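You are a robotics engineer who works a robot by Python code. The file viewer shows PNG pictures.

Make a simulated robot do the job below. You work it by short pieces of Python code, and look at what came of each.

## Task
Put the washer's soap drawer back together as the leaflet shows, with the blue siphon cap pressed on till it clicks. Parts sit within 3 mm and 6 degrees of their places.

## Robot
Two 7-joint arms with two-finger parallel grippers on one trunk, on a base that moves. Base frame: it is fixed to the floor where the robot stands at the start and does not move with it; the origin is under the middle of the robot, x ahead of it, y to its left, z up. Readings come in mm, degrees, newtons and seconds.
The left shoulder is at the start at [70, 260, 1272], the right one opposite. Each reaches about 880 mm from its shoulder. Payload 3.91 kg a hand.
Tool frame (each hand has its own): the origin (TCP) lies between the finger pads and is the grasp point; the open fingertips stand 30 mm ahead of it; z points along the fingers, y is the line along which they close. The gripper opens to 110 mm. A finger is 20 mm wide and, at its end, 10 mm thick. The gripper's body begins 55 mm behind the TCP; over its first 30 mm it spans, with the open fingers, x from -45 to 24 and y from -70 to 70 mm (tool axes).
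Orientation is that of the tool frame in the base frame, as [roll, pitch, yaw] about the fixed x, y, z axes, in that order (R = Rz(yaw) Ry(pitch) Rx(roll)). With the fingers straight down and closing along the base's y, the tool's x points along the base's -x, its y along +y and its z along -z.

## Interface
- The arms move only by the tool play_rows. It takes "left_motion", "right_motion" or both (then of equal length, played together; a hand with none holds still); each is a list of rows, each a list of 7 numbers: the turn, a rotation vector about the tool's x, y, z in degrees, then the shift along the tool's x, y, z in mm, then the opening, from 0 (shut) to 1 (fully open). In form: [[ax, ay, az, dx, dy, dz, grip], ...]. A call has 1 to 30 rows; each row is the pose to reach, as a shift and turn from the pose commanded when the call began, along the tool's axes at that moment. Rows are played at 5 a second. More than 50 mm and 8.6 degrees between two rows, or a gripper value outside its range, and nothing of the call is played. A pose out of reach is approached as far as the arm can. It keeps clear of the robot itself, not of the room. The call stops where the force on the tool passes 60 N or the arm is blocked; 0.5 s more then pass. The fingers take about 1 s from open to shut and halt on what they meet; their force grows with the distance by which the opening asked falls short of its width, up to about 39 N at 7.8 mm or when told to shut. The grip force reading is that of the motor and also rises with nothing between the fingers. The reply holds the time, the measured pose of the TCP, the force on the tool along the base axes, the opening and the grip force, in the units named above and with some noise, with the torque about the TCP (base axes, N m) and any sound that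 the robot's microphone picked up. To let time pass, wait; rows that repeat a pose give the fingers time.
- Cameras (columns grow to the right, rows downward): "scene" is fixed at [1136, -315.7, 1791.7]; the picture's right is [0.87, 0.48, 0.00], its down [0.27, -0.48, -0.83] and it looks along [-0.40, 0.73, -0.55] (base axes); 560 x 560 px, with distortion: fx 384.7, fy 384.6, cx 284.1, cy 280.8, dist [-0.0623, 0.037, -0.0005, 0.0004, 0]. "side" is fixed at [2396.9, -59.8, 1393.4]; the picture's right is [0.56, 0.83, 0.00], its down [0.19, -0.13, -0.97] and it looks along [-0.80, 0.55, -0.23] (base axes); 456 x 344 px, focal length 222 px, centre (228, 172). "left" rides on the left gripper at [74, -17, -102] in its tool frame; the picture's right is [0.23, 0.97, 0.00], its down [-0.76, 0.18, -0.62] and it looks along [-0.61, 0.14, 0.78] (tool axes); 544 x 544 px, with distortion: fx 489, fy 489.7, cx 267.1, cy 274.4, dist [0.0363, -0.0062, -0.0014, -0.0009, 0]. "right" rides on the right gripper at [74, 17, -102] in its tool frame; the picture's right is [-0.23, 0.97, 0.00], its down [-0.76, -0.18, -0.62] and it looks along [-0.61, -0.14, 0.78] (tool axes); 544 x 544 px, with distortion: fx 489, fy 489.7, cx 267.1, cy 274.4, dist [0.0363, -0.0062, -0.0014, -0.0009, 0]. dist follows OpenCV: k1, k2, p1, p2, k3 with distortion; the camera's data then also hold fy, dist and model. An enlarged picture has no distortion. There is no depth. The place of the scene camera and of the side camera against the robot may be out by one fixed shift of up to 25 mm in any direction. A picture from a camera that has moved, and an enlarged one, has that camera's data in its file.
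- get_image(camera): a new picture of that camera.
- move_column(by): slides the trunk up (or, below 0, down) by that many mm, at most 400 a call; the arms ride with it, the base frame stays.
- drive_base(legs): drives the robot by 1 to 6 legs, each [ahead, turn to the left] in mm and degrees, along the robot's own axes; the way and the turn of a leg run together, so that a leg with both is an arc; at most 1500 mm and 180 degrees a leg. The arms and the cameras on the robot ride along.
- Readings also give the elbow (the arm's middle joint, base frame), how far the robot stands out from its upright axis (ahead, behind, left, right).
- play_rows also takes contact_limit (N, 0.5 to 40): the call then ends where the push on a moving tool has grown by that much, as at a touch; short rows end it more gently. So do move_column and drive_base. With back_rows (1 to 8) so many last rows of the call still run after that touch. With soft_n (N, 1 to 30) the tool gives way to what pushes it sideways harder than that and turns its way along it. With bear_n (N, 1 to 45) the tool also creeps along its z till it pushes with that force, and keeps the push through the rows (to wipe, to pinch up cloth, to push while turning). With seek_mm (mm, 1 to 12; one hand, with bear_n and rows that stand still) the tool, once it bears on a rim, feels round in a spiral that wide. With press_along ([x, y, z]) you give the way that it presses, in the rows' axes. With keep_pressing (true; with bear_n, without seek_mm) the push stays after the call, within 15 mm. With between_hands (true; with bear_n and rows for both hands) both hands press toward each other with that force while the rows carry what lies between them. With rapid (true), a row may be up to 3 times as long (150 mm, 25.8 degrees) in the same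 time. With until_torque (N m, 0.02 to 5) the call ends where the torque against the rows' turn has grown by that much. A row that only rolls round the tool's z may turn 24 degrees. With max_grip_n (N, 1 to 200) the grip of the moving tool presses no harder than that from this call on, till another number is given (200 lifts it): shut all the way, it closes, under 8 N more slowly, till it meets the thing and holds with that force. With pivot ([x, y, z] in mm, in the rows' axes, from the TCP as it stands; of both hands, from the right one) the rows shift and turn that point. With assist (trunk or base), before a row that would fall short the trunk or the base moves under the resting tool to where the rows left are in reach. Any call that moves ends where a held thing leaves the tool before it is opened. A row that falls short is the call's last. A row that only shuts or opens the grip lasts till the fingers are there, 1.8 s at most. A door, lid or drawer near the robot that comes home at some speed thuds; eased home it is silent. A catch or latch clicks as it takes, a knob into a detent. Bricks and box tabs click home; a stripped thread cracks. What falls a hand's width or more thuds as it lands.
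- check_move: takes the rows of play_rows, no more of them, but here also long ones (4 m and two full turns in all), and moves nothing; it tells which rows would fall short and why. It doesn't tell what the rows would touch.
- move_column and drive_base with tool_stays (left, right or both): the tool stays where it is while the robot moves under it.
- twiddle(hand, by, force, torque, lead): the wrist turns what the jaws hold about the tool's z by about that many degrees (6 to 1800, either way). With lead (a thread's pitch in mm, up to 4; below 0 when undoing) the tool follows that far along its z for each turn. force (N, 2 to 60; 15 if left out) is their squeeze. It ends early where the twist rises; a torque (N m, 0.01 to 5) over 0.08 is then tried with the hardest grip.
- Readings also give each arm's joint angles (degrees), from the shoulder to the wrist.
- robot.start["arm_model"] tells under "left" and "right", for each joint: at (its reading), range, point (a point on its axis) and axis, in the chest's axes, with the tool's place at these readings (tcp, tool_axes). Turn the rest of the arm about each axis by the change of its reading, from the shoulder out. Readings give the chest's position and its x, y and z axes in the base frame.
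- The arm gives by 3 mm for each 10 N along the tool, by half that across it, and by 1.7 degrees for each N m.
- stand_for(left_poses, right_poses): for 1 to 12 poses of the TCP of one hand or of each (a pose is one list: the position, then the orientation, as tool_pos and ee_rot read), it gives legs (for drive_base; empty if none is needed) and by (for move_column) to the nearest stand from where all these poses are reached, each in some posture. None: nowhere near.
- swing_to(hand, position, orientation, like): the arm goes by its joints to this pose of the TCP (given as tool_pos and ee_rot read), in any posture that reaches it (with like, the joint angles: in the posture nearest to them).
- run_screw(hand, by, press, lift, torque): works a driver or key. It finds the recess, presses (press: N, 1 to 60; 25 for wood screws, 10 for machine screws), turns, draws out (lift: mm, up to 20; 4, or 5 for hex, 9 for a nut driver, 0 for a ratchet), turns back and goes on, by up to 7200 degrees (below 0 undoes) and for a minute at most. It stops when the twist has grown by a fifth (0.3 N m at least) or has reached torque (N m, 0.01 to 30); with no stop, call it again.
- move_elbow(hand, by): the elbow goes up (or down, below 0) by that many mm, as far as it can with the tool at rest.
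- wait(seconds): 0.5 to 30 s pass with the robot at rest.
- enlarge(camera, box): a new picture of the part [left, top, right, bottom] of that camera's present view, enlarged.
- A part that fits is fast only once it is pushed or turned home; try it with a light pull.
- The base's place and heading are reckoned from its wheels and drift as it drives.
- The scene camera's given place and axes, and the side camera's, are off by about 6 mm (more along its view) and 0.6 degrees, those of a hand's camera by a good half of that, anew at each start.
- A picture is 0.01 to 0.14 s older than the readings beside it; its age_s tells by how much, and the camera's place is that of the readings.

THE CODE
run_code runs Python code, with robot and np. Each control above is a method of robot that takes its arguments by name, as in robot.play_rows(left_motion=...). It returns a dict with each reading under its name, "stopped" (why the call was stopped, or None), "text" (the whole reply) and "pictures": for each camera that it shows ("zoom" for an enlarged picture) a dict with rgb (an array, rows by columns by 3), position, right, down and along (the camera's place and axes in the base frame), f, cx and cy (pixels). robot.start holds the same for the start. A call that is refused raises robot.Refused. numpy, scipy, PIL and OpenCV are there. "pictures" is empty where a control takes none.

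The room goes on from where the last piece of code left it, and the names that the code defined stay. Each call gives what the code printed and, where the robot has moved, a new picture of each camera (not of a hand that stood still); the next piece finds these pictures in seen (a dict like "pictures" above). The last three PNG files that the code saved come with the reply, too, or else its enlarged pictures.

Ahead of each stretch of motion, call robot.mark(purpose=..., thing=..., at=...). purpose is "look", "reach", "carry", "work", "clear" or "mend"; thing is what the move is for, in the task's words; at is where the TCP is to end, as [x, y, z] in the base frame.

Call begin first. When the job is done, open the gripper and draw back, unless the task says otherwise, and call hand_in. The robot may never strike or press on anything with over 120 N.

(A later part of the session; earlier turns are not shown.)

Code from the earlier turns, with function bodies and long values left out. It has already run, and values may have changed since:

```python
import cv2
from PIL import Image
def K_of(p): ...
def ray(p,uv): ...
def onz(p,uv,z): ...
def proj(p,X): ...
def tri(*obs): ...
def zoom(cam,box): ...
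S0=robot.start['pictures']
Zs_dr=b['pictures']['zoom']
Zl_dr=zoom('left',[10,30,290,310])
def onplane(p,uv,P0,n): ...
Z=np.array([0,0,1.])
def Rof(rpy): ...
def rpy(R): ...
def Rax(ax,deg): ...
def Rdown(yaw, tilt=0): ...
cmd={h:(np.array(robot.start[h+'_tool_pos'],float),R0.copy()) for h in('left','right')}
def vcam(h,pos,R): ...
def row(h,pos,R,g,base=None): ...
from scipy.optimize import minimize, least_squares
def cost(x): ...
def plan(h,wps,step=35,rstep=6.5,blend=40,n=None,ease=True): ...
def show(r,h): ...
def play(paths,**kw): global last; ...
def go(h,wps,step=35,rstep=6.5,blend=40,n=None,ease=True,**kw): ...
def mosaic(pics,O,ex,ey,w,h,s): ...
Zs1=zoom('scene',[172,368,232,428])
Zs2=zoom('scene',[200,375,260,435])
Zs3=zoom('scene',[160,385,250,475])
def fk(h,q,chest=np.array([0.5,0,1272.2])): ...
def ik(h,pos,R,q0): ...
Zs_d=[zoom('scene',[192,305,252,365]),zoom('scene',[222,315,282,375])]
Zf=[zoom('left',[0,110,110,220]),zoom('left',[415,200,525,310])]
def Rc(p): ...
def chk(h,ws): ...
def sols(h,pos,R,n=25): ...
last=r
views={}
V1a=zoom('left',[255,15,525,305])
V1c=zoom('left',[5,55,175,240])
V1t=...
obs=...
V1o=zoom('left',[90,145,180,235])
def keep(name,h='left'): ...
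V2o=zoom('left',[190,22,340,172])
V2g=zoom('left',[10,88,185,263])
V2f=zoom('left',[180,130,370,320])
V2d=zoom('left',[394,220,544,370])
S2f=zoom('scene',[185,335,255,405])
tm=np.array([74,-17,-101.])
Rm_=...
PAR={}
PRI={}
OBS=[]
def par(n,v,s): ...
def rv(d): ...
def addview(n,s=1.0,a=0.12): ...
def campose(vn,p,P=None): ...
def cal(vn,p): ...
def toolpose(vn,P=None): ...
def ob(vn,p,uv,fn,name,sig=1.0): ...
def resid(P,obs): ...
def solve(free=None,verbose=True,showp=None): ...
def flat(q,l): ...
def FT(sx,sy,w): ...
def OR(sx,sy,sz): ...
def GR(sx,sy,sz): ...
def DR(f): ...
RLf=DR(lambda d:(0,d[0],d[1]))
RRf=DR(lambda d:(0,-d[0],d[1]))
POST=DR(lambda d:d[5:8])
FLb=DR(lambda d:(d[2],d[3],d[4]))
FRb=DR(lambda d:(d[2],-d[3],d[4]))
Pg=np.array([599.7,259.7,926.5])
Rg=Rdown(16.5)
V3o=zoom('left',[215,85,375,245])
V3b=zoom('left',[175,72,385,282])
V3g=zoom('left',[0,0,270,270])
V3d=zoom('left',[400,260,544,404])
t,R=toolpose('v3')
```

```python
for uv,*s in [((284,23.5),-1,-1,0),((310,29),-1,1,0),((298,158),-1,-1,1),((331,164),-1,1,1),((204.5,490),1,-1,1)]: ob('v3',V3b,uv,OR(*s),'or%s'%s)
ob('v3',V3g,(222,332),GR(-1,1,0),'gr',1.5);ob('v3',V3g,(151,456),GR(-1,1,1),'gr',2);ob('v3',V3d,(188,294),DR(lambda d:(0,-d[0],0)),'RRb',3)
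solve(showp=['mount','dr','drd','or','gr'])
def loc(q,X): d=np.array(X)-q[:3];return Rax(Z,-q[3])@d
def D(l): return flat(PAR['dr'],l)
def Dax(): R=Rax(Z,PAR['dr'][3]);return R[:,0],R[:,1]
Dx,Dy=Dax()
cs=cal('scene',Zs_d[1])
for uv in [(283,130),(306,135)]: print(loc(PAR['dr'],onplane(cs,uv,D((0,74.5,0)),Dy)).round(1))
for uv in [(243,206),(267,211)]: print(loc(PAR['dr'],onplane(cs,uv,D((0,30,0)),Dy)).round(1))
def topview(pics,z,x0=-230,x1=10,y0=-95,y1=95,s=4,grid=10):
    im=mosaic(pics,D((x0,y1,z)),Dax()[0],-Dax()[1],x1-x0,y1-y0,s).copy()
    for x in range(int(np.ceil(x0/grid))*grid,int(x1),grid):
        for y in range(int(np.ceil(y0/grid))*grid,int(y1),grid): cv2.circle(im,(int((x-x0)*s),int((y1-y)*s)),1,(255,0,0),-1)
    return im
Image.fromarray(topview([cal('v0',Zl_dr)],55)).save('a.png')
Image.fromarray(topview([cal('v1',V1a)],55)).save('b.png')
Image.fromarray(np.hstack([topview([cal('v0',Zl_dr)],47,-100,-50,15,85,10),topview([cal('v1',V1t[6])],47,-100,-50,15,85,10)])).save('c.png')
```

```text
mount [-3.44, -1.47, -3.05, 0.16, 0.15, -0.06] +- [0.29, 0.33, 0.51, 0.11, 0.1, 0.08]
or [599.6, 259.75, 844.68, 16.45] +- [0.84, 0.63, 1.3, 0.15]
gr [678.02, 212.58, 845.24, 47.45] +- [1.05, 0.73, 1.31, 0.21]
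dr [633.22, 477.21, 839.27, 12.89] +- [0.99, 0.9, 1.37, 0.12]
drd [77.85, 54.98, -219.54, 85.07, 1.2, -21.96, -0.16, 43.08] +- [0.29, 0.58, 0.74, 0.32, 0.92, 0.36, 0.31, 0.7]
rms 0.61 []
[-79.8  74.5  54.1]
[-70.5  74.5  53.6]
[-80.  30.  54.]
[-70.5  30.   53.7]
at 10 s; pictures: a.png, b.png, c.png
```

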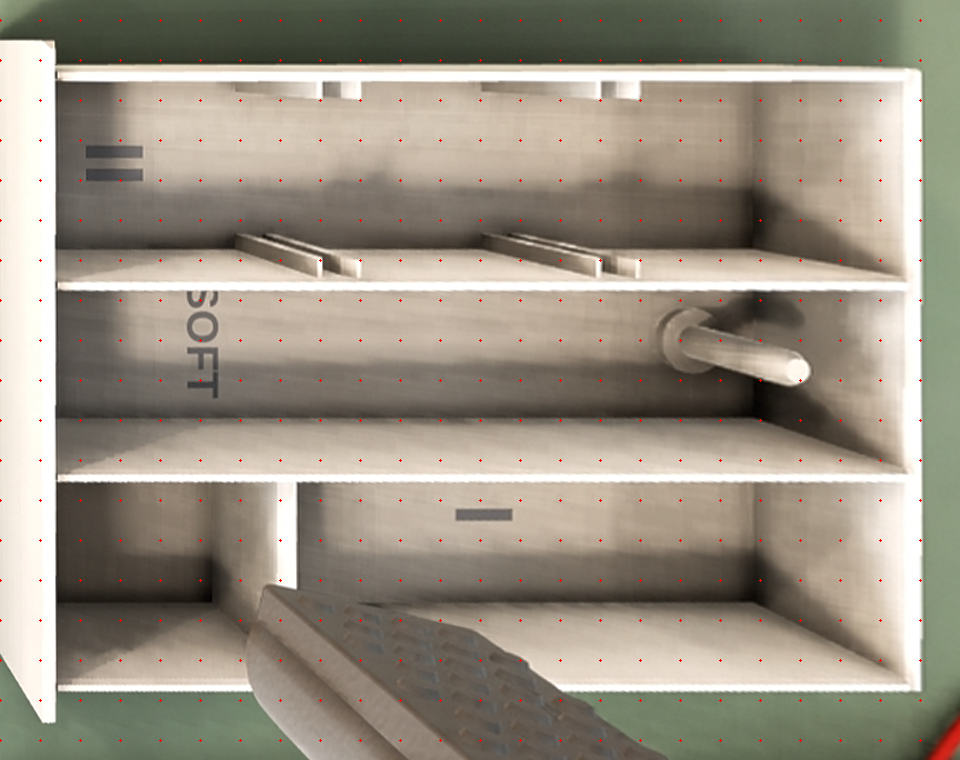

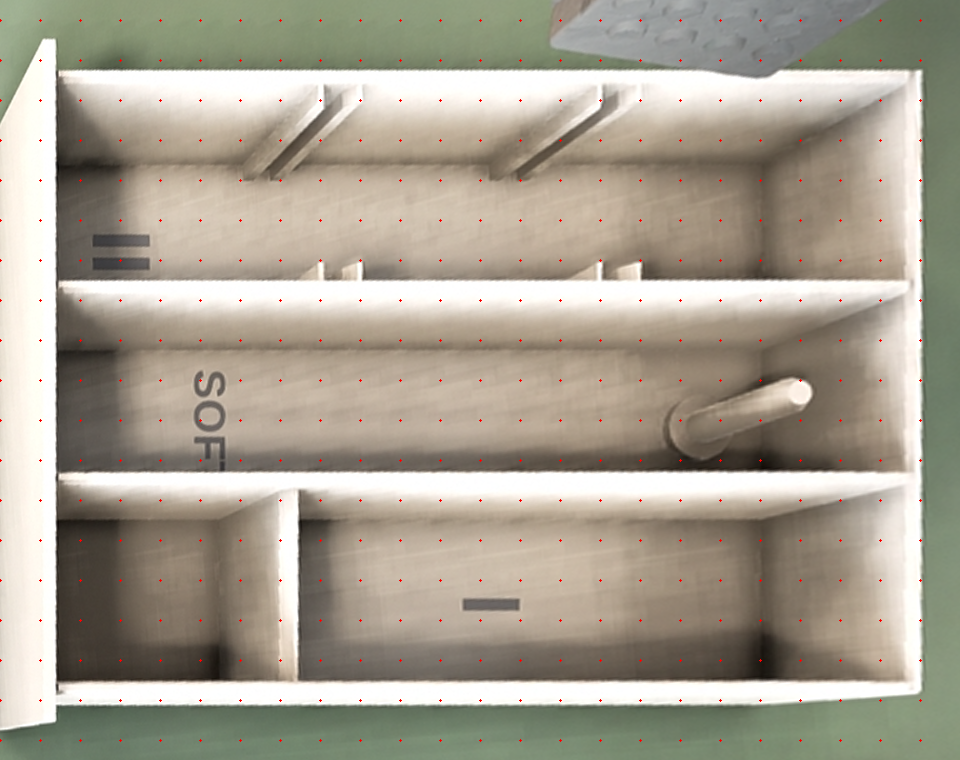

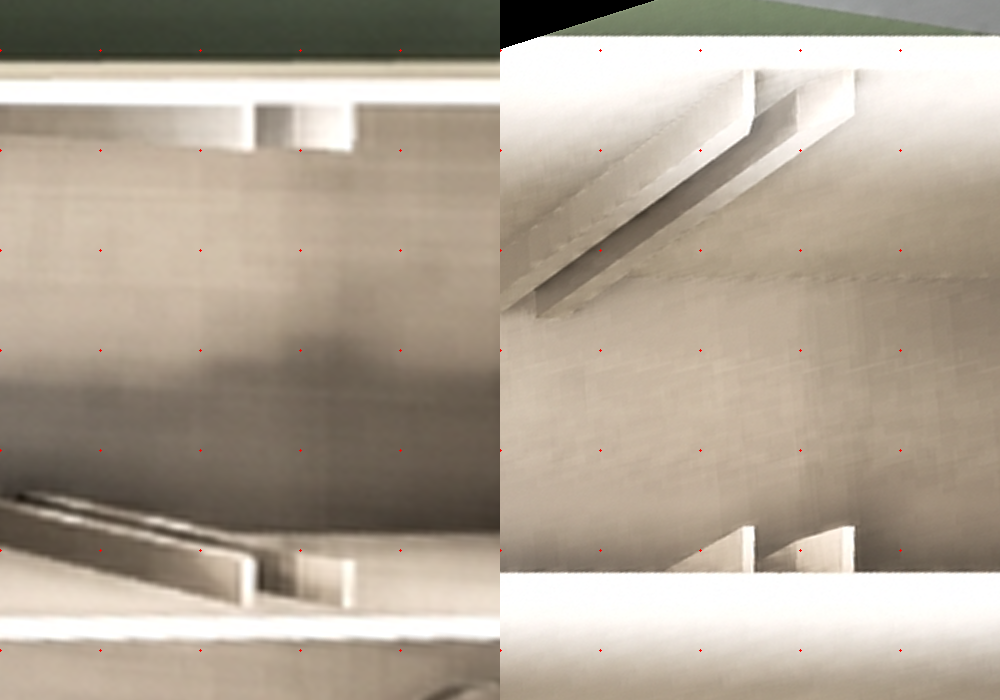

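```python
Rs_=Rdown(PAR['dr'][3]-90);Ph=D((-75.1,50,55+82.1+9))
robot.mark(purpose='reach',thing='orange divider',at=Pg.tolist())
r=play({'left':[(Pg,Rg,0.0)]})
if 2<r['left_opening']<8:
    path=plan('left',[(Pg+[0,0,45],Rg,0),(Pg+[-4,25,90],Rdown(8),0),(Ph+[0,-5,32],Rdown(-73),0),(Ph,Rs_,0)],step=30,blend=25)
    c=robot.check_move(left_motion=[row('left',*w) for w in path]+[row('left',Ph-[0,0,62],Rs_,0)]);print(c['text'],len(path))
    if c['text'].startswith('every'):
        robot.mark(purpose='carry',thing='orange divider',at=(Ph-[0,0,61]).tolist())
        r=play({'left':path});keep('v4')
        V4a=zoom('left',[190,10,400,220]);S4=zoom('scene',[215,295,275,355])
```

```text
left t 11.1 stop None pos [601.0, 259.2, 925.8] rot [179.9, -0.2, -163.3] F [-0.3, 0.2, -0.9] T [0.0, -0.01, -0.01] open 4.9 gf 38.7 j [93.7, 24.4, -117.5, 75.8, -65.7, 9.7, 159.4]
   left_mean force [0.1, -0.03, -0.19]
   right_mean force [0.0, 0.02, 0.14]
   left joints allow a turn about the tool's z of [340.0, -20.0]
every row is in reach 19
left t 15.4 stop None pos [549.2, 509.7, 986.0] rot [179.9, 0.2, 102.9] F [-0.4, 0.2, -0.4] T [-0.01, 0.03, -0.04] open 4.8 gf 39.4 j [106.5, 50.9, -127.7, 77.5, -67.6, 15.3, 39.1]
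   left joints allow a turn about the tool's z of [210.0, -140.0]
mount vs reading [  72.54  -19.34 -102.19] vs cmd [  73.31  -19.09 -102.53] rot vs cmd [-0.05 -0.37 -0.01] rot vs reading [ 0.12 -0.22 -0.02]
at 15 s; pictures: scene, left, side, 081_zoom.png, 082_zoom.png
```

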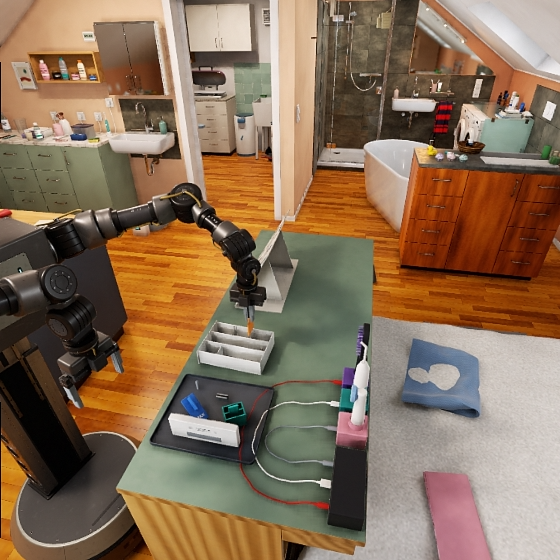

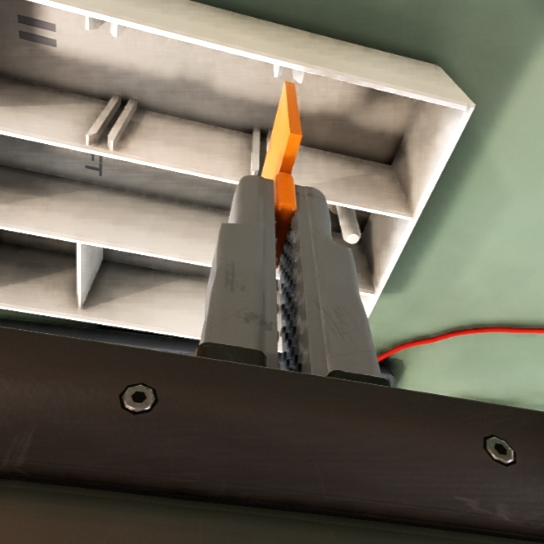

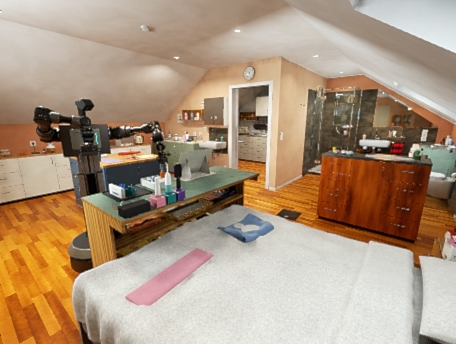

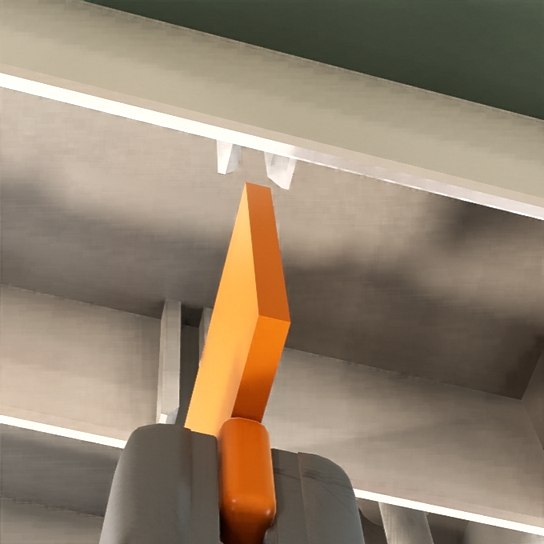

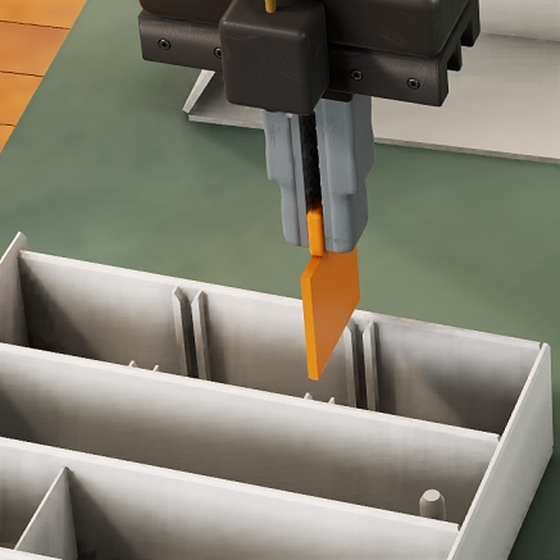

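```python
V4b=zoom('left',[300,55,500,255]);V4c=zoom('left',[0,0,330,330]);S4b=zoom('scene',[235,313,275,353])
```

```text
at 15 s; pictures: 084_zoom.png, 085_zoom.png, 086_zoom.png
```

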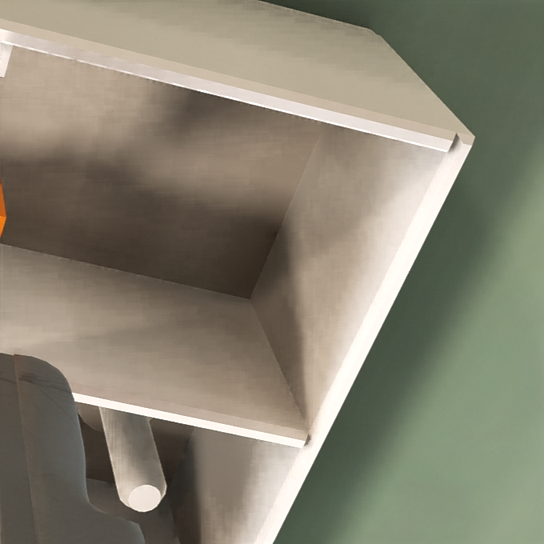

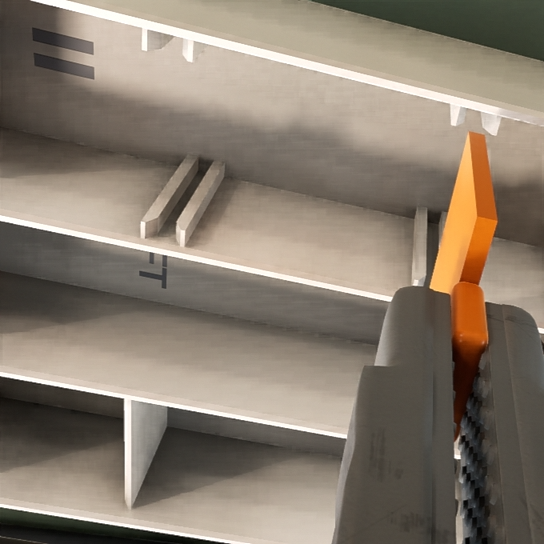

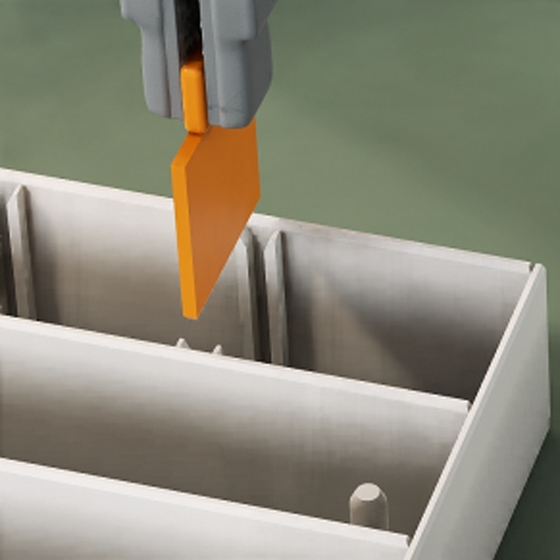

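```python
addview('v4')
def six(q,l): return q[:3]+rv([0,0,q[3]])@rv([q[4],q[5],0])@np.array(l,float)
ob('v4',V4b,(475,137),RLf,'RL',2);ob('v4',V4b,(144,498),POST,'post');ob('v4',V4b,(374,28),DR(lambda d:(0,d[0],0)),'RLb',3)
par('slot',[-75.1,-145,5.1,70,29.8,54],[2,2,1,2,2,1.5])
def SL(i,s,side): return lambda P:flat(P['dr'],(P['slot'][i]+s*P['slot'][2],P['slot'][3+side],P['slot'][5]))
ob('v4',V4a,(218.5,172),SL(0,-1,0),'sl',1.5);ob('v4',V4a,(288.5,189.5),SL(0,1,0),'sl',1.5)
ob('v4',V4c,(142.5,50),SL(1,-1,0),'sl',1.5);ob('v4',V4c,(191.5,61.5),SL(1,1,0),'sl',1.5);ob('v4',V4c,(141,222),SL(1,-1,1),'sl',1.5);ob('v4',V4c,(185.5,231),SL(1,1,1),'sl',1.5)
par('II',[-200,58,3],10)
ob('v4',V4c,(95,79.5),lambda P:flat(P['dr'],P['II']),'II');ob('v1',V1t[2],(1,412),lambda P:flat(P['dr'],P['II']),'II',1.5);ob('v0',Zl_dr,(405,142),lambda P:flat(P['dr'],P['II']),'II')
par('orh',[*(Ph-[0,0,82]),-77.1,0,0],[5,5,5,1,2,2])
def ORH(sx,sy,sz): return lambda P:six(P['orh'],P['ord']*[sx,sy,sz])
for vn,p,L in [('v4',V4a,[((246,182),-1,-1,0),((271,187.5),-1,1,0),((259,315.5),-1,-1,1),((291,321.5),-1,1,1)]),
               ('scene',S4b,[((184,318),1,-1,0),((195,320),1,1,0),((171,163),1,-1,1),((184,166),1,1,1),((260.5,195),-1,1,0)])]:
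    for uv,*s in L: ob(vn,p,uv,ORH(*s),'orh%s'%s)
ob('scene',S4b,(368,492),POST,'post')
solve()
print('bottom centre in drawer',loc(PAR['dr'],PAR['orh'][:3]).round(2),'top',loc(PAR['dr'],ORH(0,0,1)(PAR)).round(2))
t,R=toolpose('v4');print(loc(PAR['dr'],t).round(2),rpy(R),R.T@(ORH(0,0,1)(PAR)-t))
```

```text
mount [-3.41, -1.31, -3.1, 0.22, 0.14, -0.07] +- [0.28, 0.3, 0.5, 0.11, 0.1, 0.08]
scene [-0.27, 9.03, -6.13, -0.14, 0.19, 0.98] +- [3.51, 3.83, 3.14, 0.17, 0.14, 0.15]
view_v0 [0.03, -0.2, 0.14, -0.03, -0.01, 0.02] +- [0.78, 0.8, 0.78, 0.1, 0.09, 0.09]
view_v1 [0.65, 0.11, -0.12, 0.04, -0.04, 0.01] +- [0.75, 0.71, 0.67, 0.09, 0.09, 0.07]
view_v2 [-0.02, -0.28, 0.54, 0.02, 0.03, 0.05] +- [0.63, 0.63, 0.62, 0.09, 0.09, 0.09]
fing [9.87, 0.67] +- [0.11, 0.13]
or [599.29, 259.59, 845.03, 16.46] +- [0.7, 0.58, 1.02, 0.14]
ord [23.8, 1.86, 48.36] +- [0.09, 0.03, 0.26]
gr [677.55, 212.48, 845.77, 47.46] +- [0.86, 0.7, 1.07, 0.2]
grd [28.95, 23.63, 45.52] +- [0.14, 0.13, 0.41]
dr [632.82, 476.84, 839.66, 12.88] +- [0.74, 0.66, 1.09, 0.11]
drd [77.8, 54.87, -219.28, 85.0, 1.32, -21.9, -0.37, 43.61] +- [0.24, 0.54, 0.58, 0.27, 0.86, 0.23, 0.24, 0.57]
pin [505.98, 257.8, 877.67] +- [0.68, 0.61, 1.07]
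view_v3 [-0.79, 0.06, 0.1, -0.0, 0.02, -0.04] +- [0.63, 0.64, 0.64, 0.09, 0.09, 0.09]
view_v4 [0.09, 0.51, -0.54, 0.05, 0.03, 0.01] +- [0.68, 0.78, 0.71, 0.11, 0.11, 0.09]
slot [-74.88, -144.87, 5.39, 70.18, 29.64, 54.03] +- [0.37, 0.63, 0.12, 0.49, 0.8, 1.37]
II [-176.32, 45.22, 4.96] +- [0.51, 0.26, 0.85]
orh [548.49, 508.01, 904.95, -76.8, 0.28, -0.39] +- [0.67, 0.66, 0.94, 0.34, 0.19, 0.18]
rms 0.64 [('scene', 'orh[1, 1, 0]', [2.6, -1.1])]
bottom centre in drawer [-75.26  49.19  65.29] top [-75.5   49.52 113.64]
[-75.97  49.8  146.98] [1.79704355e+02 1.46078495e-01 1.02912881e+02] [-0.19784331  0.30069092 33.33590127]
at 15 s; pictures: none, as the robot has not moved
```

```python
Dx,Dy=Dax()
Pa=Ph+0.45*Dx+0.6*Dy
robot.mark(purpose='carry',thing='orange divider',at=(Pa-[0,0,61.5]).tolist())
path=[(Pa-[0,0,d],Rs_,0) for d in [4,9,14,19,24,29,34,39,44,49,53,56.5,59,60.8,62]]
r=play({'left':path},contact_limit=6);print('down',Ph[2]-r['left_tool_pos'][2]);keep('v5')
V5a=zoom('left',[180,60,400,280]);S5=zoom('scene',[225,310,280,365])
```

```text
left t 19.3 stop stopped in row 15 (left hand): the force on the tool changed by as much as was asked; the commanded pose now lies on the row's line, as far along as the tool got pos [551.2, 509.1, 925.9] rot [180.0, 0.1, 102.9] F [-0.4, -1.0, 0.0] T [-0.01, -0.03, 0.02] open 4.8 gf 38.9 j [96.2, 50.3, -122.8, 73.1, -64.0, 11.6, 37.2]
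   left joints allow a turn about the tool's z of [220.0, -140.0]
   stopped in row 15 (left hand) the force on the tool changed by as much as was asked; the commanded pose now lies on the row's line, as far along as the tool got
down 59.46794477628134
mount vs reading [  73.25  -19.6  -101.33] vs cmd [  73.25  -19.6  -101.33] rot vs cmd [ 0.11 -0.16 -0.04] rot vs reading [ 0.11 -0.16 -0.04]
at 19 s; pictures: scene, left, side, 089_zoom.png, 090_zoom.png
```

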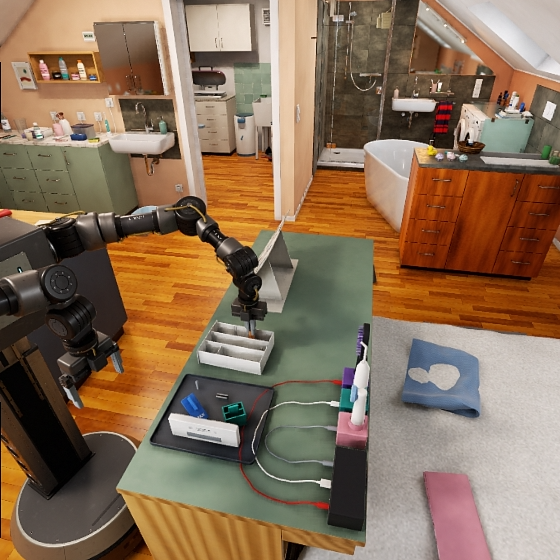

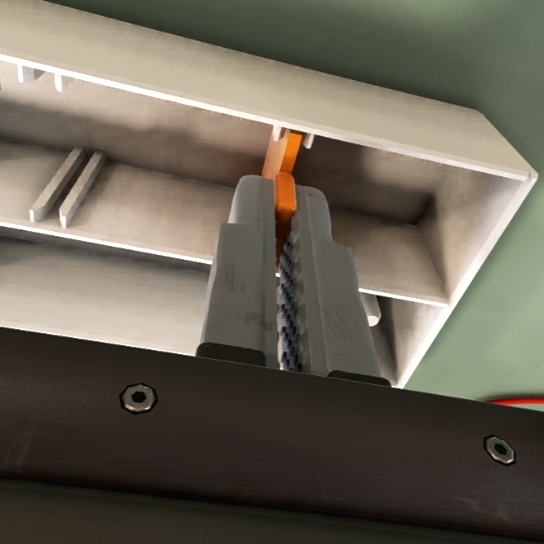

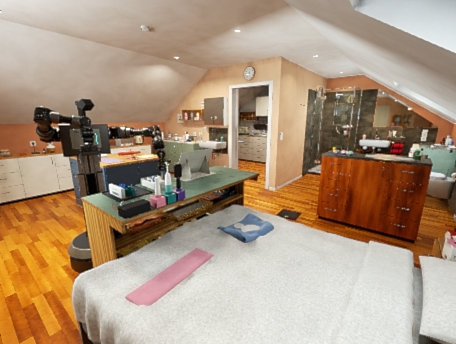

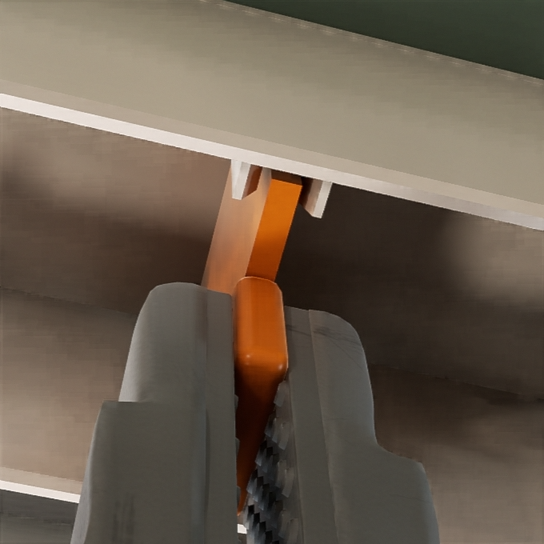

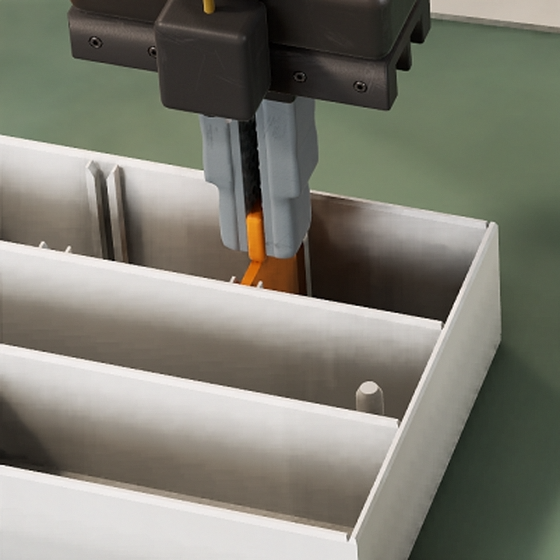

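```python
par('bl',[535,195,888,170,0,-30],[20,20,20,20,1,15]);par('bld',[21.5,86,3,-6,-48,20,-18,42],[2,6,.5,4,5,5,2,8]) # halfW,L,thick,rib x0,x1,h,tube x,tube depth
def BL(f,n='bl'): return lambda P:six(P[n],f(P['bld']))
for vn,p,uv,f,s in [('scene',Zs1,(81,310),lambda d:(0,d[0],0),1.5),('scene',Zs1,(194,231),lambda d:(0,-d[0],0),1.5),('scene',Zs1,(344,452),lambda d:(-d[1],-d[0],0),2),
  ('v1',V1c,(57,109),lambda d:(0,d[0],0),1.5),('v1',V1c,(220,198),lambda d:(0,-d[0],0),1.5),('v1',V1c,(60,254),lambda d:(-d[1],d[0],0),1.5),
  ('v3',V3g,(176,110),lambda d:(-d[1],-d[0],0),1.5),
  ('scene',Zs1,(155,277),lambda d:(d[3],0,d[5]),3),('scene',Zs1,(233,383),lambda d:(d[4],0,d[5]),3),('v1',V1c,(102,223),lambda d:(d[3],0,d[5]),2),('v1',V1c,(101,291),lambda d:(d[4],0,d[5]),2),
  ('v1',V1c,(136,169),lambda d:(d[3],0,0),2),('v1',V1c,(212,60),lambda d:(d[6],0,-d[7]),3)]:
    ob(vn,p,uv,BL(f),'bl',s)
solve(free=['bl','bld'])
def Rbl(n='bl'): q=PAR[n];return rv([0,0,q[3]])@rv([q[4],q[5],0])
def bluegrasp(back=0,x=-20,tip=3): return six(PAR['bl'],(x,0,30+tip+back)),Rbl()@Rdown(180)
Pb,Rb=bluegrasp();print(Pb,rpy(Rb),Rb.round(2))
# panel from the scene camera
c3=cal('scene',Zs3);pa=onz(c3,(84,307),845.3);pb=onz(c3,(484,383),845.3);print(pa,pb,np.linalg.norm(pb-pa),np.degrees(np.arctan2(*(pb-pa)[[1,0]])))
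nP=np.cross(Z,(pb-pa)/np.linalg.norm(pb-pa));print(onplane(c3,(57,208),pa,nP),onplane(c3,(473,283),pa,nP))
for nm,l in dict(b1=(24,70,-55),b2=(-45,70,-55),b3=(24,-70,-55),b4=(-45,-70,-55),cam=(74,-17,-102)).items(): print(nm,(Pb+Rb@np.array(l)).round(0))
chk('left',[(cmd['left'][0]+[0,0,60],cmd['left'][1]),bluegrasp(60),bluegrasp(),(Pb+[0,0,90],Rb),(D((-24,0,150)),Rdown(PAR['dr'][3]-180)),(D((-24,0,80)),Rdown(PAR['dr'][3]-180))])
print(proj(vcam('left',*bluegrasp(50)),[six(PAR['bl'],l) for l in [(0,21,0),(0,-21,0),(-86,21,0),(-86,-21,0),(-18,0,-42)]]).round(0))
```

```text
bl [530.96, 184.3, 895.19, 165.09, -0.24, -34.62] +- [0.26, 0.2, 0.37, 0.25, 0.43, 0.38]
bld [21.15, 84.7, 3.0, -7.24, -48.06, 19.37, -17.95, 46.16] +- [0.17, 0.67, 0.5, 0.83, 0.97, 0.56, 1.83, 1.48]
rms 0.71 [('scene', 'orh[1, 1, 0]', [2.6, -1.1]), ('scene', 'bl', [3.1, -0.8])]
[564.95782118 175.13530023 910.98486152] [179.72893682 -34.6209692  165.17289679] [[-0.8   0.26 -0.55]
 [ 0.21  0.97  0.15]
 [ 0.57  0.   -0.82]]
[548.94279422  90.9339473  845.3       ] [733.30007198 145.29158077 845.3       ] 192.20394943797334 16.428121166819125
[549.65612522  91.14427252 917.48592793] [734.36386491 145.60523948 918.04137255]
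b1 [594. 240. 970.]
b2 [649. 225. 931.]
b3 [558. 104. 970.]
b4 [613.  90. 930.]
cam [ 558.  159. 1037.]
left left hand would fall short: row 2, 3, 4, 5 (row 2: joint 3, 5 at its end (1 is at the shoulder); short by 87.0 mm and 18.0 degrees; another posture of the arm reaches the last pose; with assist the robot looks for a place from which the rows are in reach)
[[219.  73.]
 [331. 100.]
 [188. 260.]
 [275. 276.]
 [265.  96.]]
at 19 s; pictures: scene, side
```

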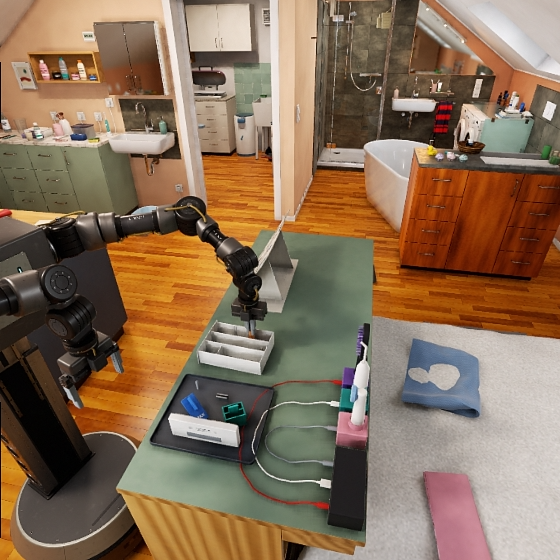

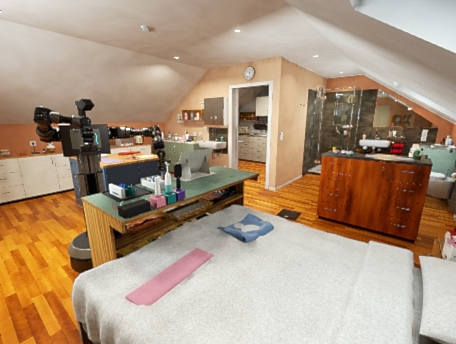

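```python
qn=np.array(last['left_joint angles']);print(last['chest position'],last['trunk travel left (down, up)'])
for dz in (0,80,150):
    for less in (0,10,17):
        Rt=Rb@Rax([0,1,0],-less);tip=six(PAR['bl'],(-20,0,10));out=[]
        for back in (40,0):
            P=tip-Rt[:,2]*(22+back)
            q,e=ik('left',P-[0,0,dz],Rt,qn);out.append((q.round(0).tolist(),round(e,1)))
        print(dz,less,Rt[:,2].round(2),out)
for h in('left','right'):
  for fl in (0,180):
    print(h,fl)
    for s in sols(h,Pb,Rb@Rax(Z,fl),14)[:4]:print('  ',s)
print(robot.stand_for(left_poses=[[*Pb,*rpy(Rb)],[*bluegrasp(40)[0],*rpy(Rb)],[*D((-22,0,80)),*rpy(Rdown(-167))]])['text'])
```

```text
[-0.7, 0.9, 1272.7] [-784.0, 156.0]
0 0 [-0.55  0.15 -0.82] [([92.0, -9.0, -147.0, 39.0, -84.0, 59.0, 110.0], np.float64(39.4)), ([88.0, -9.0, -147.0, 38.0, -84.0, 58.0, 110.0], np.float64(26.6))]
0 10 [-0.4   0.11 -0.91] [([92.0, -7.0, -142.0, 38.0, -83.0, 53.0, 111.0], np.float64(0.1)), ([88.0, -3.0, -131.0, 42.0, -84.0, 40.0, 114.0], np.float64(0.0))]
0 17 [-0.29  0.08 -0.95] [([93.0, 6.0, -117.0, 57.0, -84.0, 27.0, 123.0], np.float64(0.0)), ([88.0, 8.0, -114.0, 58.0, -83.0, 21.0, 124.0], np.float64(0.0))]
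80 0 [-0.55  0.15 -0.82] [([83.0, -9.0, -147.0, 34.0, -77.0, 55.0, 114.0], np.float64(48.7)), ([79.0, -9.0, -147.0, 33.0, -76.0, 53.0, 114.0], np.float64(39.5))]
80 10 [-0.4   0.11 -0.91] [([83.0, -9.0, -147.0, 32.0, -74.0, 53.0, 116.0], np.float64(6.1)), ([79.0, -9.0, -147.0, 30.0, -72.0, 51.0, 117.0], np.float64(1.7))]
80 17 [-0.29  0.08 -0.95] [([82.0, 2.0, -115.0, 44.0, -83.0, 21.0, 116.0], np.float64(0.0)), ([78.0, 3.0, -114.0, 43.0, -81.0, 17.0, 116.0], np.float64(0.0))]
150 0 [-0.55  0.15 -0.82] [([76.0, -9.0, -147.0, 30.0, -71.0, 51.0, 117.0], np.float64(63.1)), ([72.0, -8.0, -147.0, 28.0, -69.0, 50.0, 118.0], np.float64(57.0))]
150 10 [-0.4   0.11 -0.91] [([76.0, -9.0, -147.0, 28.0, -67.0, 49.0, 119.0], np.float64(20.8)), ([72.0, -9.0, -147.0, 26.0, -65.0, 47.0, 120.0], np.float64(19.7))]
150 17 [-0.29  0.08 -0.95] [([75.0, -6.0, -132.0, 28.0, -73.0, 34.0, 114.0], np.float64(0.1)), ([71.0, -6.0, -137.0, 26.0, -67.0, 36.0, 117.0], np.float64(0.1))]
left 0
left 180
right 0
right 180
legs: [[150.0, 0.0]]
by: 0.0
at 19 s; pictures: scene, side
```

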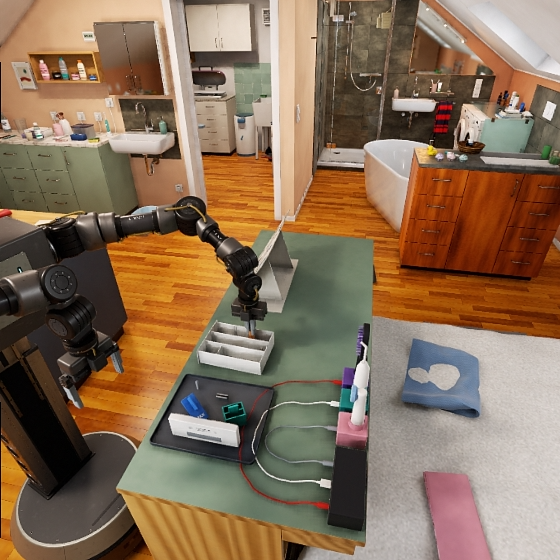

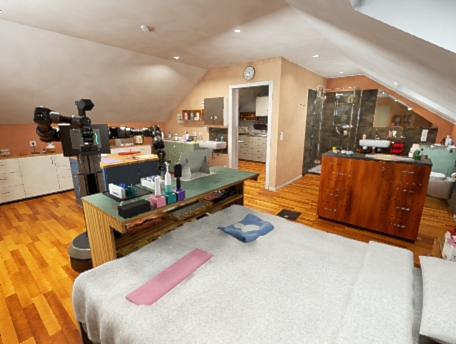

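```python
def capTool(less,back=0,x=-21,tip=5.3):
    Rl_=Rdown(180)@Rax([0,1,0],-less);return np.array([x,0,tip])-Rl_[:,2]*(30+back),Rl_
def bluegrasp(less,back=0):
    t,R=capTool(less,back);return six(PAR['bl'],t),Rbl()@R
def blueplace(less,up=0):
    t,R=capTool(less);return D(np.array([-4.3,0,52+up])+t),Rax(Z,PAR['dr'][3])@R
for less in (11,13,15,17):
    q=qn;o=[]
    for P,R in [bluegrasp(less,35),bluegrasp(less)]:
        q,e=ik('left',P,R,q);o.append((q.round(0).tolist(),round(e,1)))
    q=np.array([96,40,-122,60,-70,20,-60.])
    for P,R in [blueplace(less,65),blueplace(less)]:
        q,e=ik('left',P,R,q);o.append((q.round(0).tolist(),round(e,1)))
    print(less,o)
    Pb,Rb=bluegrasp(less)
    chk('left',[(cmd['left'][0]+[0,0,60],cmd['left'][1]),bluegrasp(less,45),(Pb,Rb),(Pb+[0,0,60],Rb),((580,330,1000),Rdown(-90)),blueplace(less,65),blueplace(less)])
```

```text
11 [([92.0, -5.0, -136.0, 41.0, -84.0, 47.0, 113.0], np.float64(0.0)), ([91.0, -1.0, -133.0, 49.0, -78.0, 42.0, 120.0], np.float64(0.0)), ([99.0, 24.0, -147.0, 39.0, -70.0, 51.0, -63.0], np.float64(0.0)), ([90.0, 23.0, -146.0, 33.0, -65.0, 51.0, -61.0], np.float64(0.0))]
left every row is in reach
13 [([93.0, -1.0, -128.0, 47.0, -84.0, 38.0, 117.0], np.float64(0.0)), ([91.0, 2.0, -128.0, 53.0, -78.0, 36.0, 123.0], np.float64(0.0)), ([95.0, 22.0, -147.0, 30.0, -77.0, 54.0, -71.0], np.float64(5.6)), ([88.0, 21.0, -147.0, 27.0, -69.0, 54.0, -66.0], np.float64(6.3))]
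left left hand would fall short: row 6, 7 (row 6: joint 3 at its end (1 is at the shoulder); short by 7.0 mm and 3.0 degrees; another posture of the arm reaches the last pose; with assist the robot looks for a place from which the rows are in reach)
15 [([93.0, 3.0, -121.0, 53.0, -84.0, 32.0, 120.0], np.float64(0.0)), ([91.0, 4.0, -124.0, 57.0, -78.0, 31.0, 125.0], np.float64(0.0)), ([95.0, 22.0, -147.0, 30.0, -78.0, 54.0, -72.0], np.float64(13.4)), ([88.0, 21.0, -147.0, 27.0, -70.0, 54.0, -67.0], np.float64(14.1))]
left left hand would fall short: row 6, 7 (row 6: joint 3 at its end (1 is at the shoulder); short by 16.0 mm and 8.0 degrees; another posture of the arm reaches the last pose; with assist the robot looks for a place from which the rows are in reach)
17 [([93.0, 6.0, -117.0, 57.0, -84.0, 26.0, 123.0], np.float64(0.0)), ([91.0, 7.0, -120.0, 61.0, -78.0, 26.0, 127.0], np.float64(0.0)), ([95.0, 22.0, -147.0, 31.0, -79.0, 54.0, -72.0], np.float64(21.2)), ([88.0, 21.0, -147.0, 28.0, -71.0, 54.0, -67.0], np.float64(21.9))]
left left hand would fall short: row 6, 7 (row 6: joint 3 at its end (1 is at the shoulder); short by 24.0 mm and 12.0 degrees; another posture of the arm reaches the last pose; with assist the robot looks for a place from which the rows are in reach)
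at 19 s; pictures: scene, side
```

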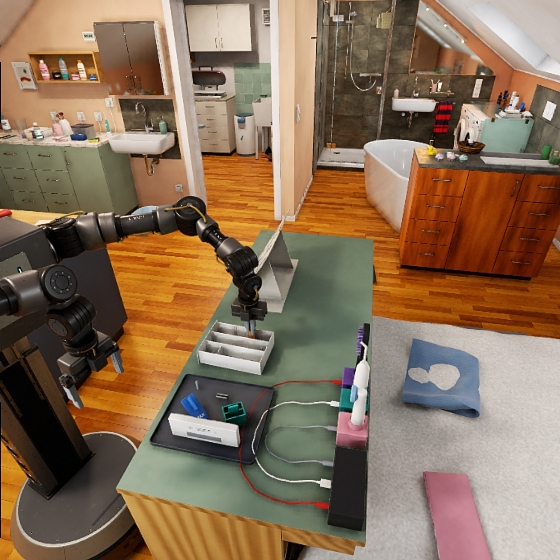

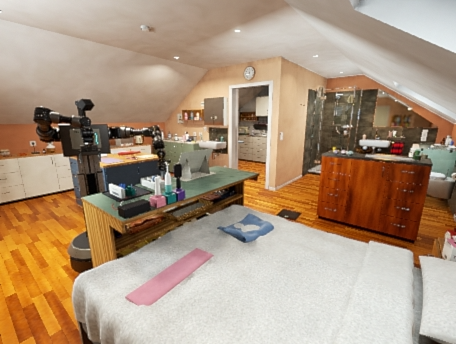

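```python
for dz in (0,-80,-150):
  for less in (8,10):
    q=qn;o=[]
    for P,R in [bluegrasp(less,35),bluegrasp(less)]:
        q,e=ik('left',P-[0,0,dz],R,q);o.append((q.round(0).tolist(),round(e,1)))
    q=np.array([96,40,-122,60,-70,20,-60.])
    for P,R in [blueplace(less,55),blueplace(less)]:
        q,e=ik('left',P-[0,0,dz],R,q);o.append((q.round(0).tolist(),round(e,1)))
    print(dz,less,o)
# commanded pose after the touch: on the row's line
cmd['left']=(np.array([Pa[0],Pa[1],925.6]),Rs_)
for less in (8,9,10,12):
    Pb,Rb=bluegrasp(less)
    chk('left',[(cmd['left'][0]+[0,0,60],cmd['left'][1]),bluegrasp(less,35),(Pb,Rb),(Pb+[0,0,30],Rb),((580,330,1000),Rdown(-90)),blueplace(less,55),blueplace(less,-10)])
```

```text
0 8 [([92.0, -9.0, -147.0, 38.0, -82.0, 58.0, 111.0], np.float64(5.3)), ([90.0, -7.0, -144.0, 42.0, -77.0, 53.0, 117.0], np.float64(0.0)), ([98.0, 29.0, -133.0, 43.0, -74.0, 37.0, -64.0], np.float64(0.0)), ([91.0, 28.0, -133.0, 38.0, -69.0, 37.0, -63.0], np.float64(0.0))]
0 10 [([92.0, -7.0, -142.0, 38.0, -83.0, 53.0, 111.0], np.float64(0.1)), ([91.0, -3.0, -136.0, 47.0, -78.0, 45.0, 119.0], np.float64(0.0)), ([98.0, 26.0, -142.0, 39.0, -72.0, 46.0, -64.0], np.float64(0.0)), ([91.0, 25.0, -142.0, 34.0, -67.0, 46.0, -63.0], np.float64(0.0))]
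-80 8 [([102.0, -8.0, -147.0, 46.0, -84.0, 62.0, 111.0], np.float64(4.8)), ([101.0, -4.0, -142.0, 53.0, -79.0, 56.0, 120.0], np.float64(0.0)), ([107.0, 28.0, -140.0, 45.0, -79.0, 43.0, -66.0], np.float64(0.0)), ([102.0, 29.0, -137.0, 45.0, -74.0, 39.0, -63.0], np.float64(0.0))]
-80 10 [([103.0, -6.0, -143.0, 48.0, -84.0, 58.0, 113.0], np.float64(0.0)), ([101.0, -1.0, -137.0, 58.0, -78.0, 50.0, 123.0], np.float64(0.0)), ([105.0, 24.0, -147.0, 39.0, -80.0, 52.0, -70.0], np.float64(0.1)), ([100.0, 26.0, -142.0, 40.0, -75.0, 47.0, -66.0], np.float64(0.0))]
-150 8 [([111.0, -6.0, -147.0, 54.0, -84.0, 66.0, 113.0], np.float64(12.3)), ([110.0, -5.0, -147.0, 58.0, -78.0, 64.0, 119.0], np.float64(0.0)), ([114.0, 25.0, -147.0, 43.0, -84.0, 51.0, -71.0], np.float64(4.2)), ([109.0, 27.0, -143.0, 46.0, -78.0, 46.0, -65.0], np.float64(0.0))]
-150 10 [([111.0, -6.0, -147.0, 54.0, -84.0, 66.0, 112.0], np.float64(3.9)), ([110.0, -2.0, -141.0, 61.0, -78.0, 58.0, 122.0], np.float64(0.0)), ([114.0, 25.0, -147.0, 44.0, -84.0, 51.0, -71.0], np.float64(12.3)), ([106.0, 23.0, -147.0, 35.0, -84.0, 53.0, -74.0], np.float64(0.9))]
left left hand would fall short: row 2 (row 2: joint 3, 5 at its end (1 is at the shoulder); short by 14.0 mm and 3.0 degrees; another posture of the arm reaches the last pose; with assist the robot looks for a place from which the rows are in reach)
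left every row is in reach
left every row is in reach
left left hand would fall short: row 7 (row 7: joint 3 at its end (1 is at the shoulder); short by 32.0 mm and 0.0 degrees; another posture of the arm reaches the last pose; with assist the robot looks for a place from which the rows are in reach)
at 19 s; pictures: scene, side
```

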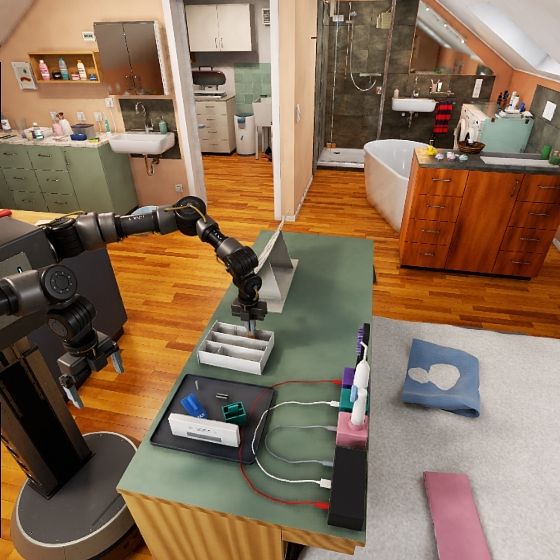

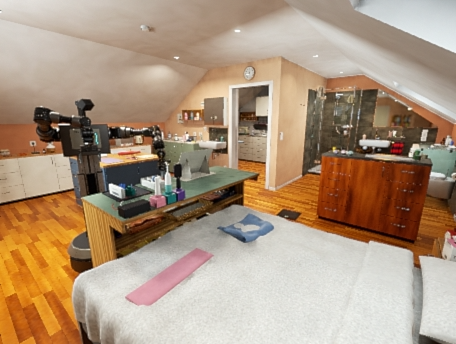

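```python
LESS=9.5
P0,Rq=cmd['left'];Pb,Rb=bluegrasp(LESS);Pp,Rp=bluegrasp(14);Pp=Pp+[0,0,42]
robot.mark(purpose='clear',thing='orange divider',at=(P0+[0,0,40]).tolist())
r=play({'left':[(P0,Rq,0.2)]})
path=plan('left',[(P0+[0,0,55],Rq,0.2),(Pp+[0,60,38],Rdown(-25,-15),0.26),(Pp,Rp,0.26)],step=32,blend=25)
c=robot.check_move(left_motion=[row('left',*w) for w in path]+[row('left',Pb,Rb,.2)]);print(c['text'],len(path),[w[0].round(0).tolist() for w in path[:4]])
if c['text'].startswith('every'):
    robot.mark(purpose='reach',thing='blue siphon cap',at=Pb.tolist())
    r=play({'left':path});keep('v6')
    V6a=zoom('left',[160,20,400,260]);S6=zoom('scene',[222,315,282,375])
```

```text
left t 20.0 stop None pos [550.0, 510.0, 924.9] rot [180.0, 0.2, 102.9] F [0.1, -0.4, 0.4] T [-0.02, 0.02, -0.06] open 21.8 gf 0.0 j [96.1, 50.4, -122.8, 73.0, -63.9, 11.6, 37.1]
   left_mean force [0.14, -0.11, 0.52]
   right_mean force [0.2, 0.22, -0.04]
   left joints allow a turn about the tool's z of [220.0, -140.0]
every row is in reach 14 [[549.0, 510.0, 940.0], [549.0, 509.0, 966.0], [550.0, 491.0, 981.0], [551.0, 460.0, 983.0]]
left t 23.2 stop None pos [560.0, 177.4, 956.9] rot [180.0, -20.5, 165.3] F [-0.3, 0.4, -0.5] T [-0.03, 0.02, 0.02] open 27.6 gf 0.1 j [96.9, 4.0, -128.4, 61.4, -76.3, 37.3, 127.8]
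   left joints allow a turn about the tool's z of [310.0, -50.0]
mount vs reading [ 73.27 -18.44 -99.97] vs cmd [ 74.1  -17.21 -98.8 ] rot vs cmd [-0.16 -0.12  0.19] rot vs reading [ 0.08 -0.06 -0.09]
at 23 s; pictures: scene, left, side, 110_zoom.png, 111_zoom.png
```

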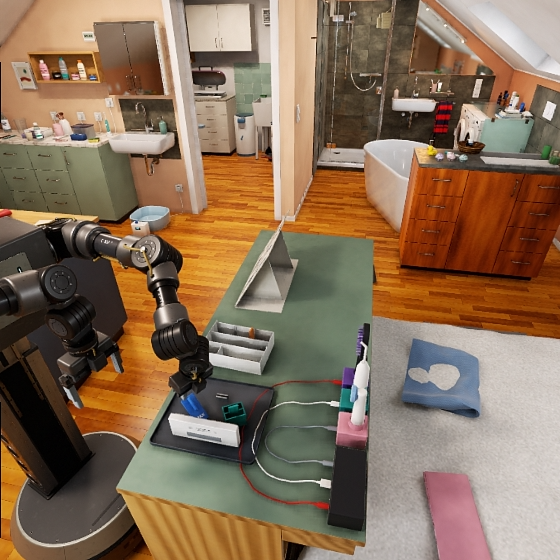

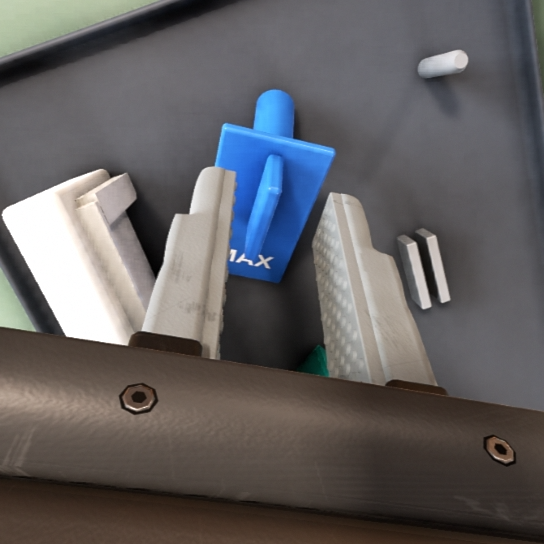

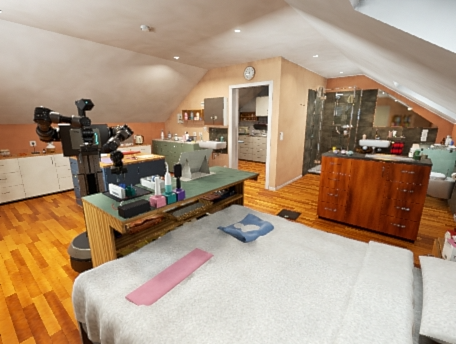

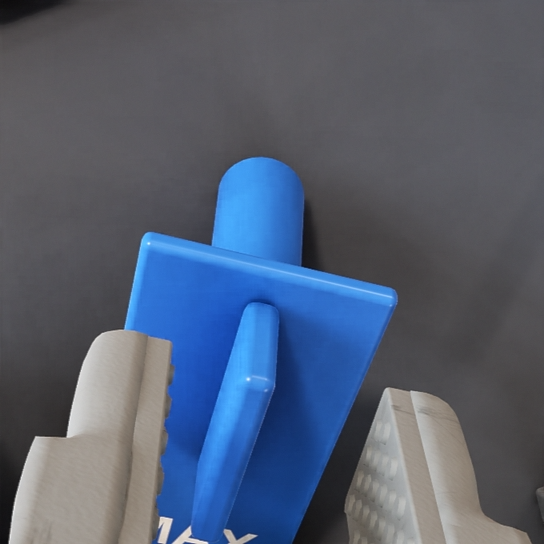

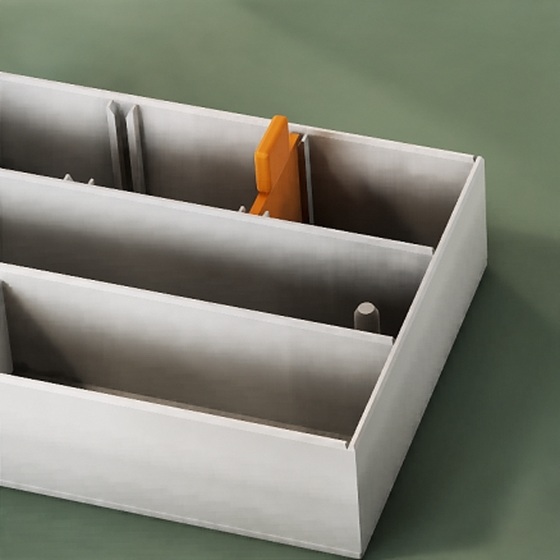

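```python
V6b=zoom('left',[170,82,380,292]);V6p=zoom('left',[0,160,170,345]);V6q=zoom('left',[390,30,490,130])
```

```text
at 23 s; pictures: 113_zoom.png, 114_zoom.png, 115_zoom.png
```

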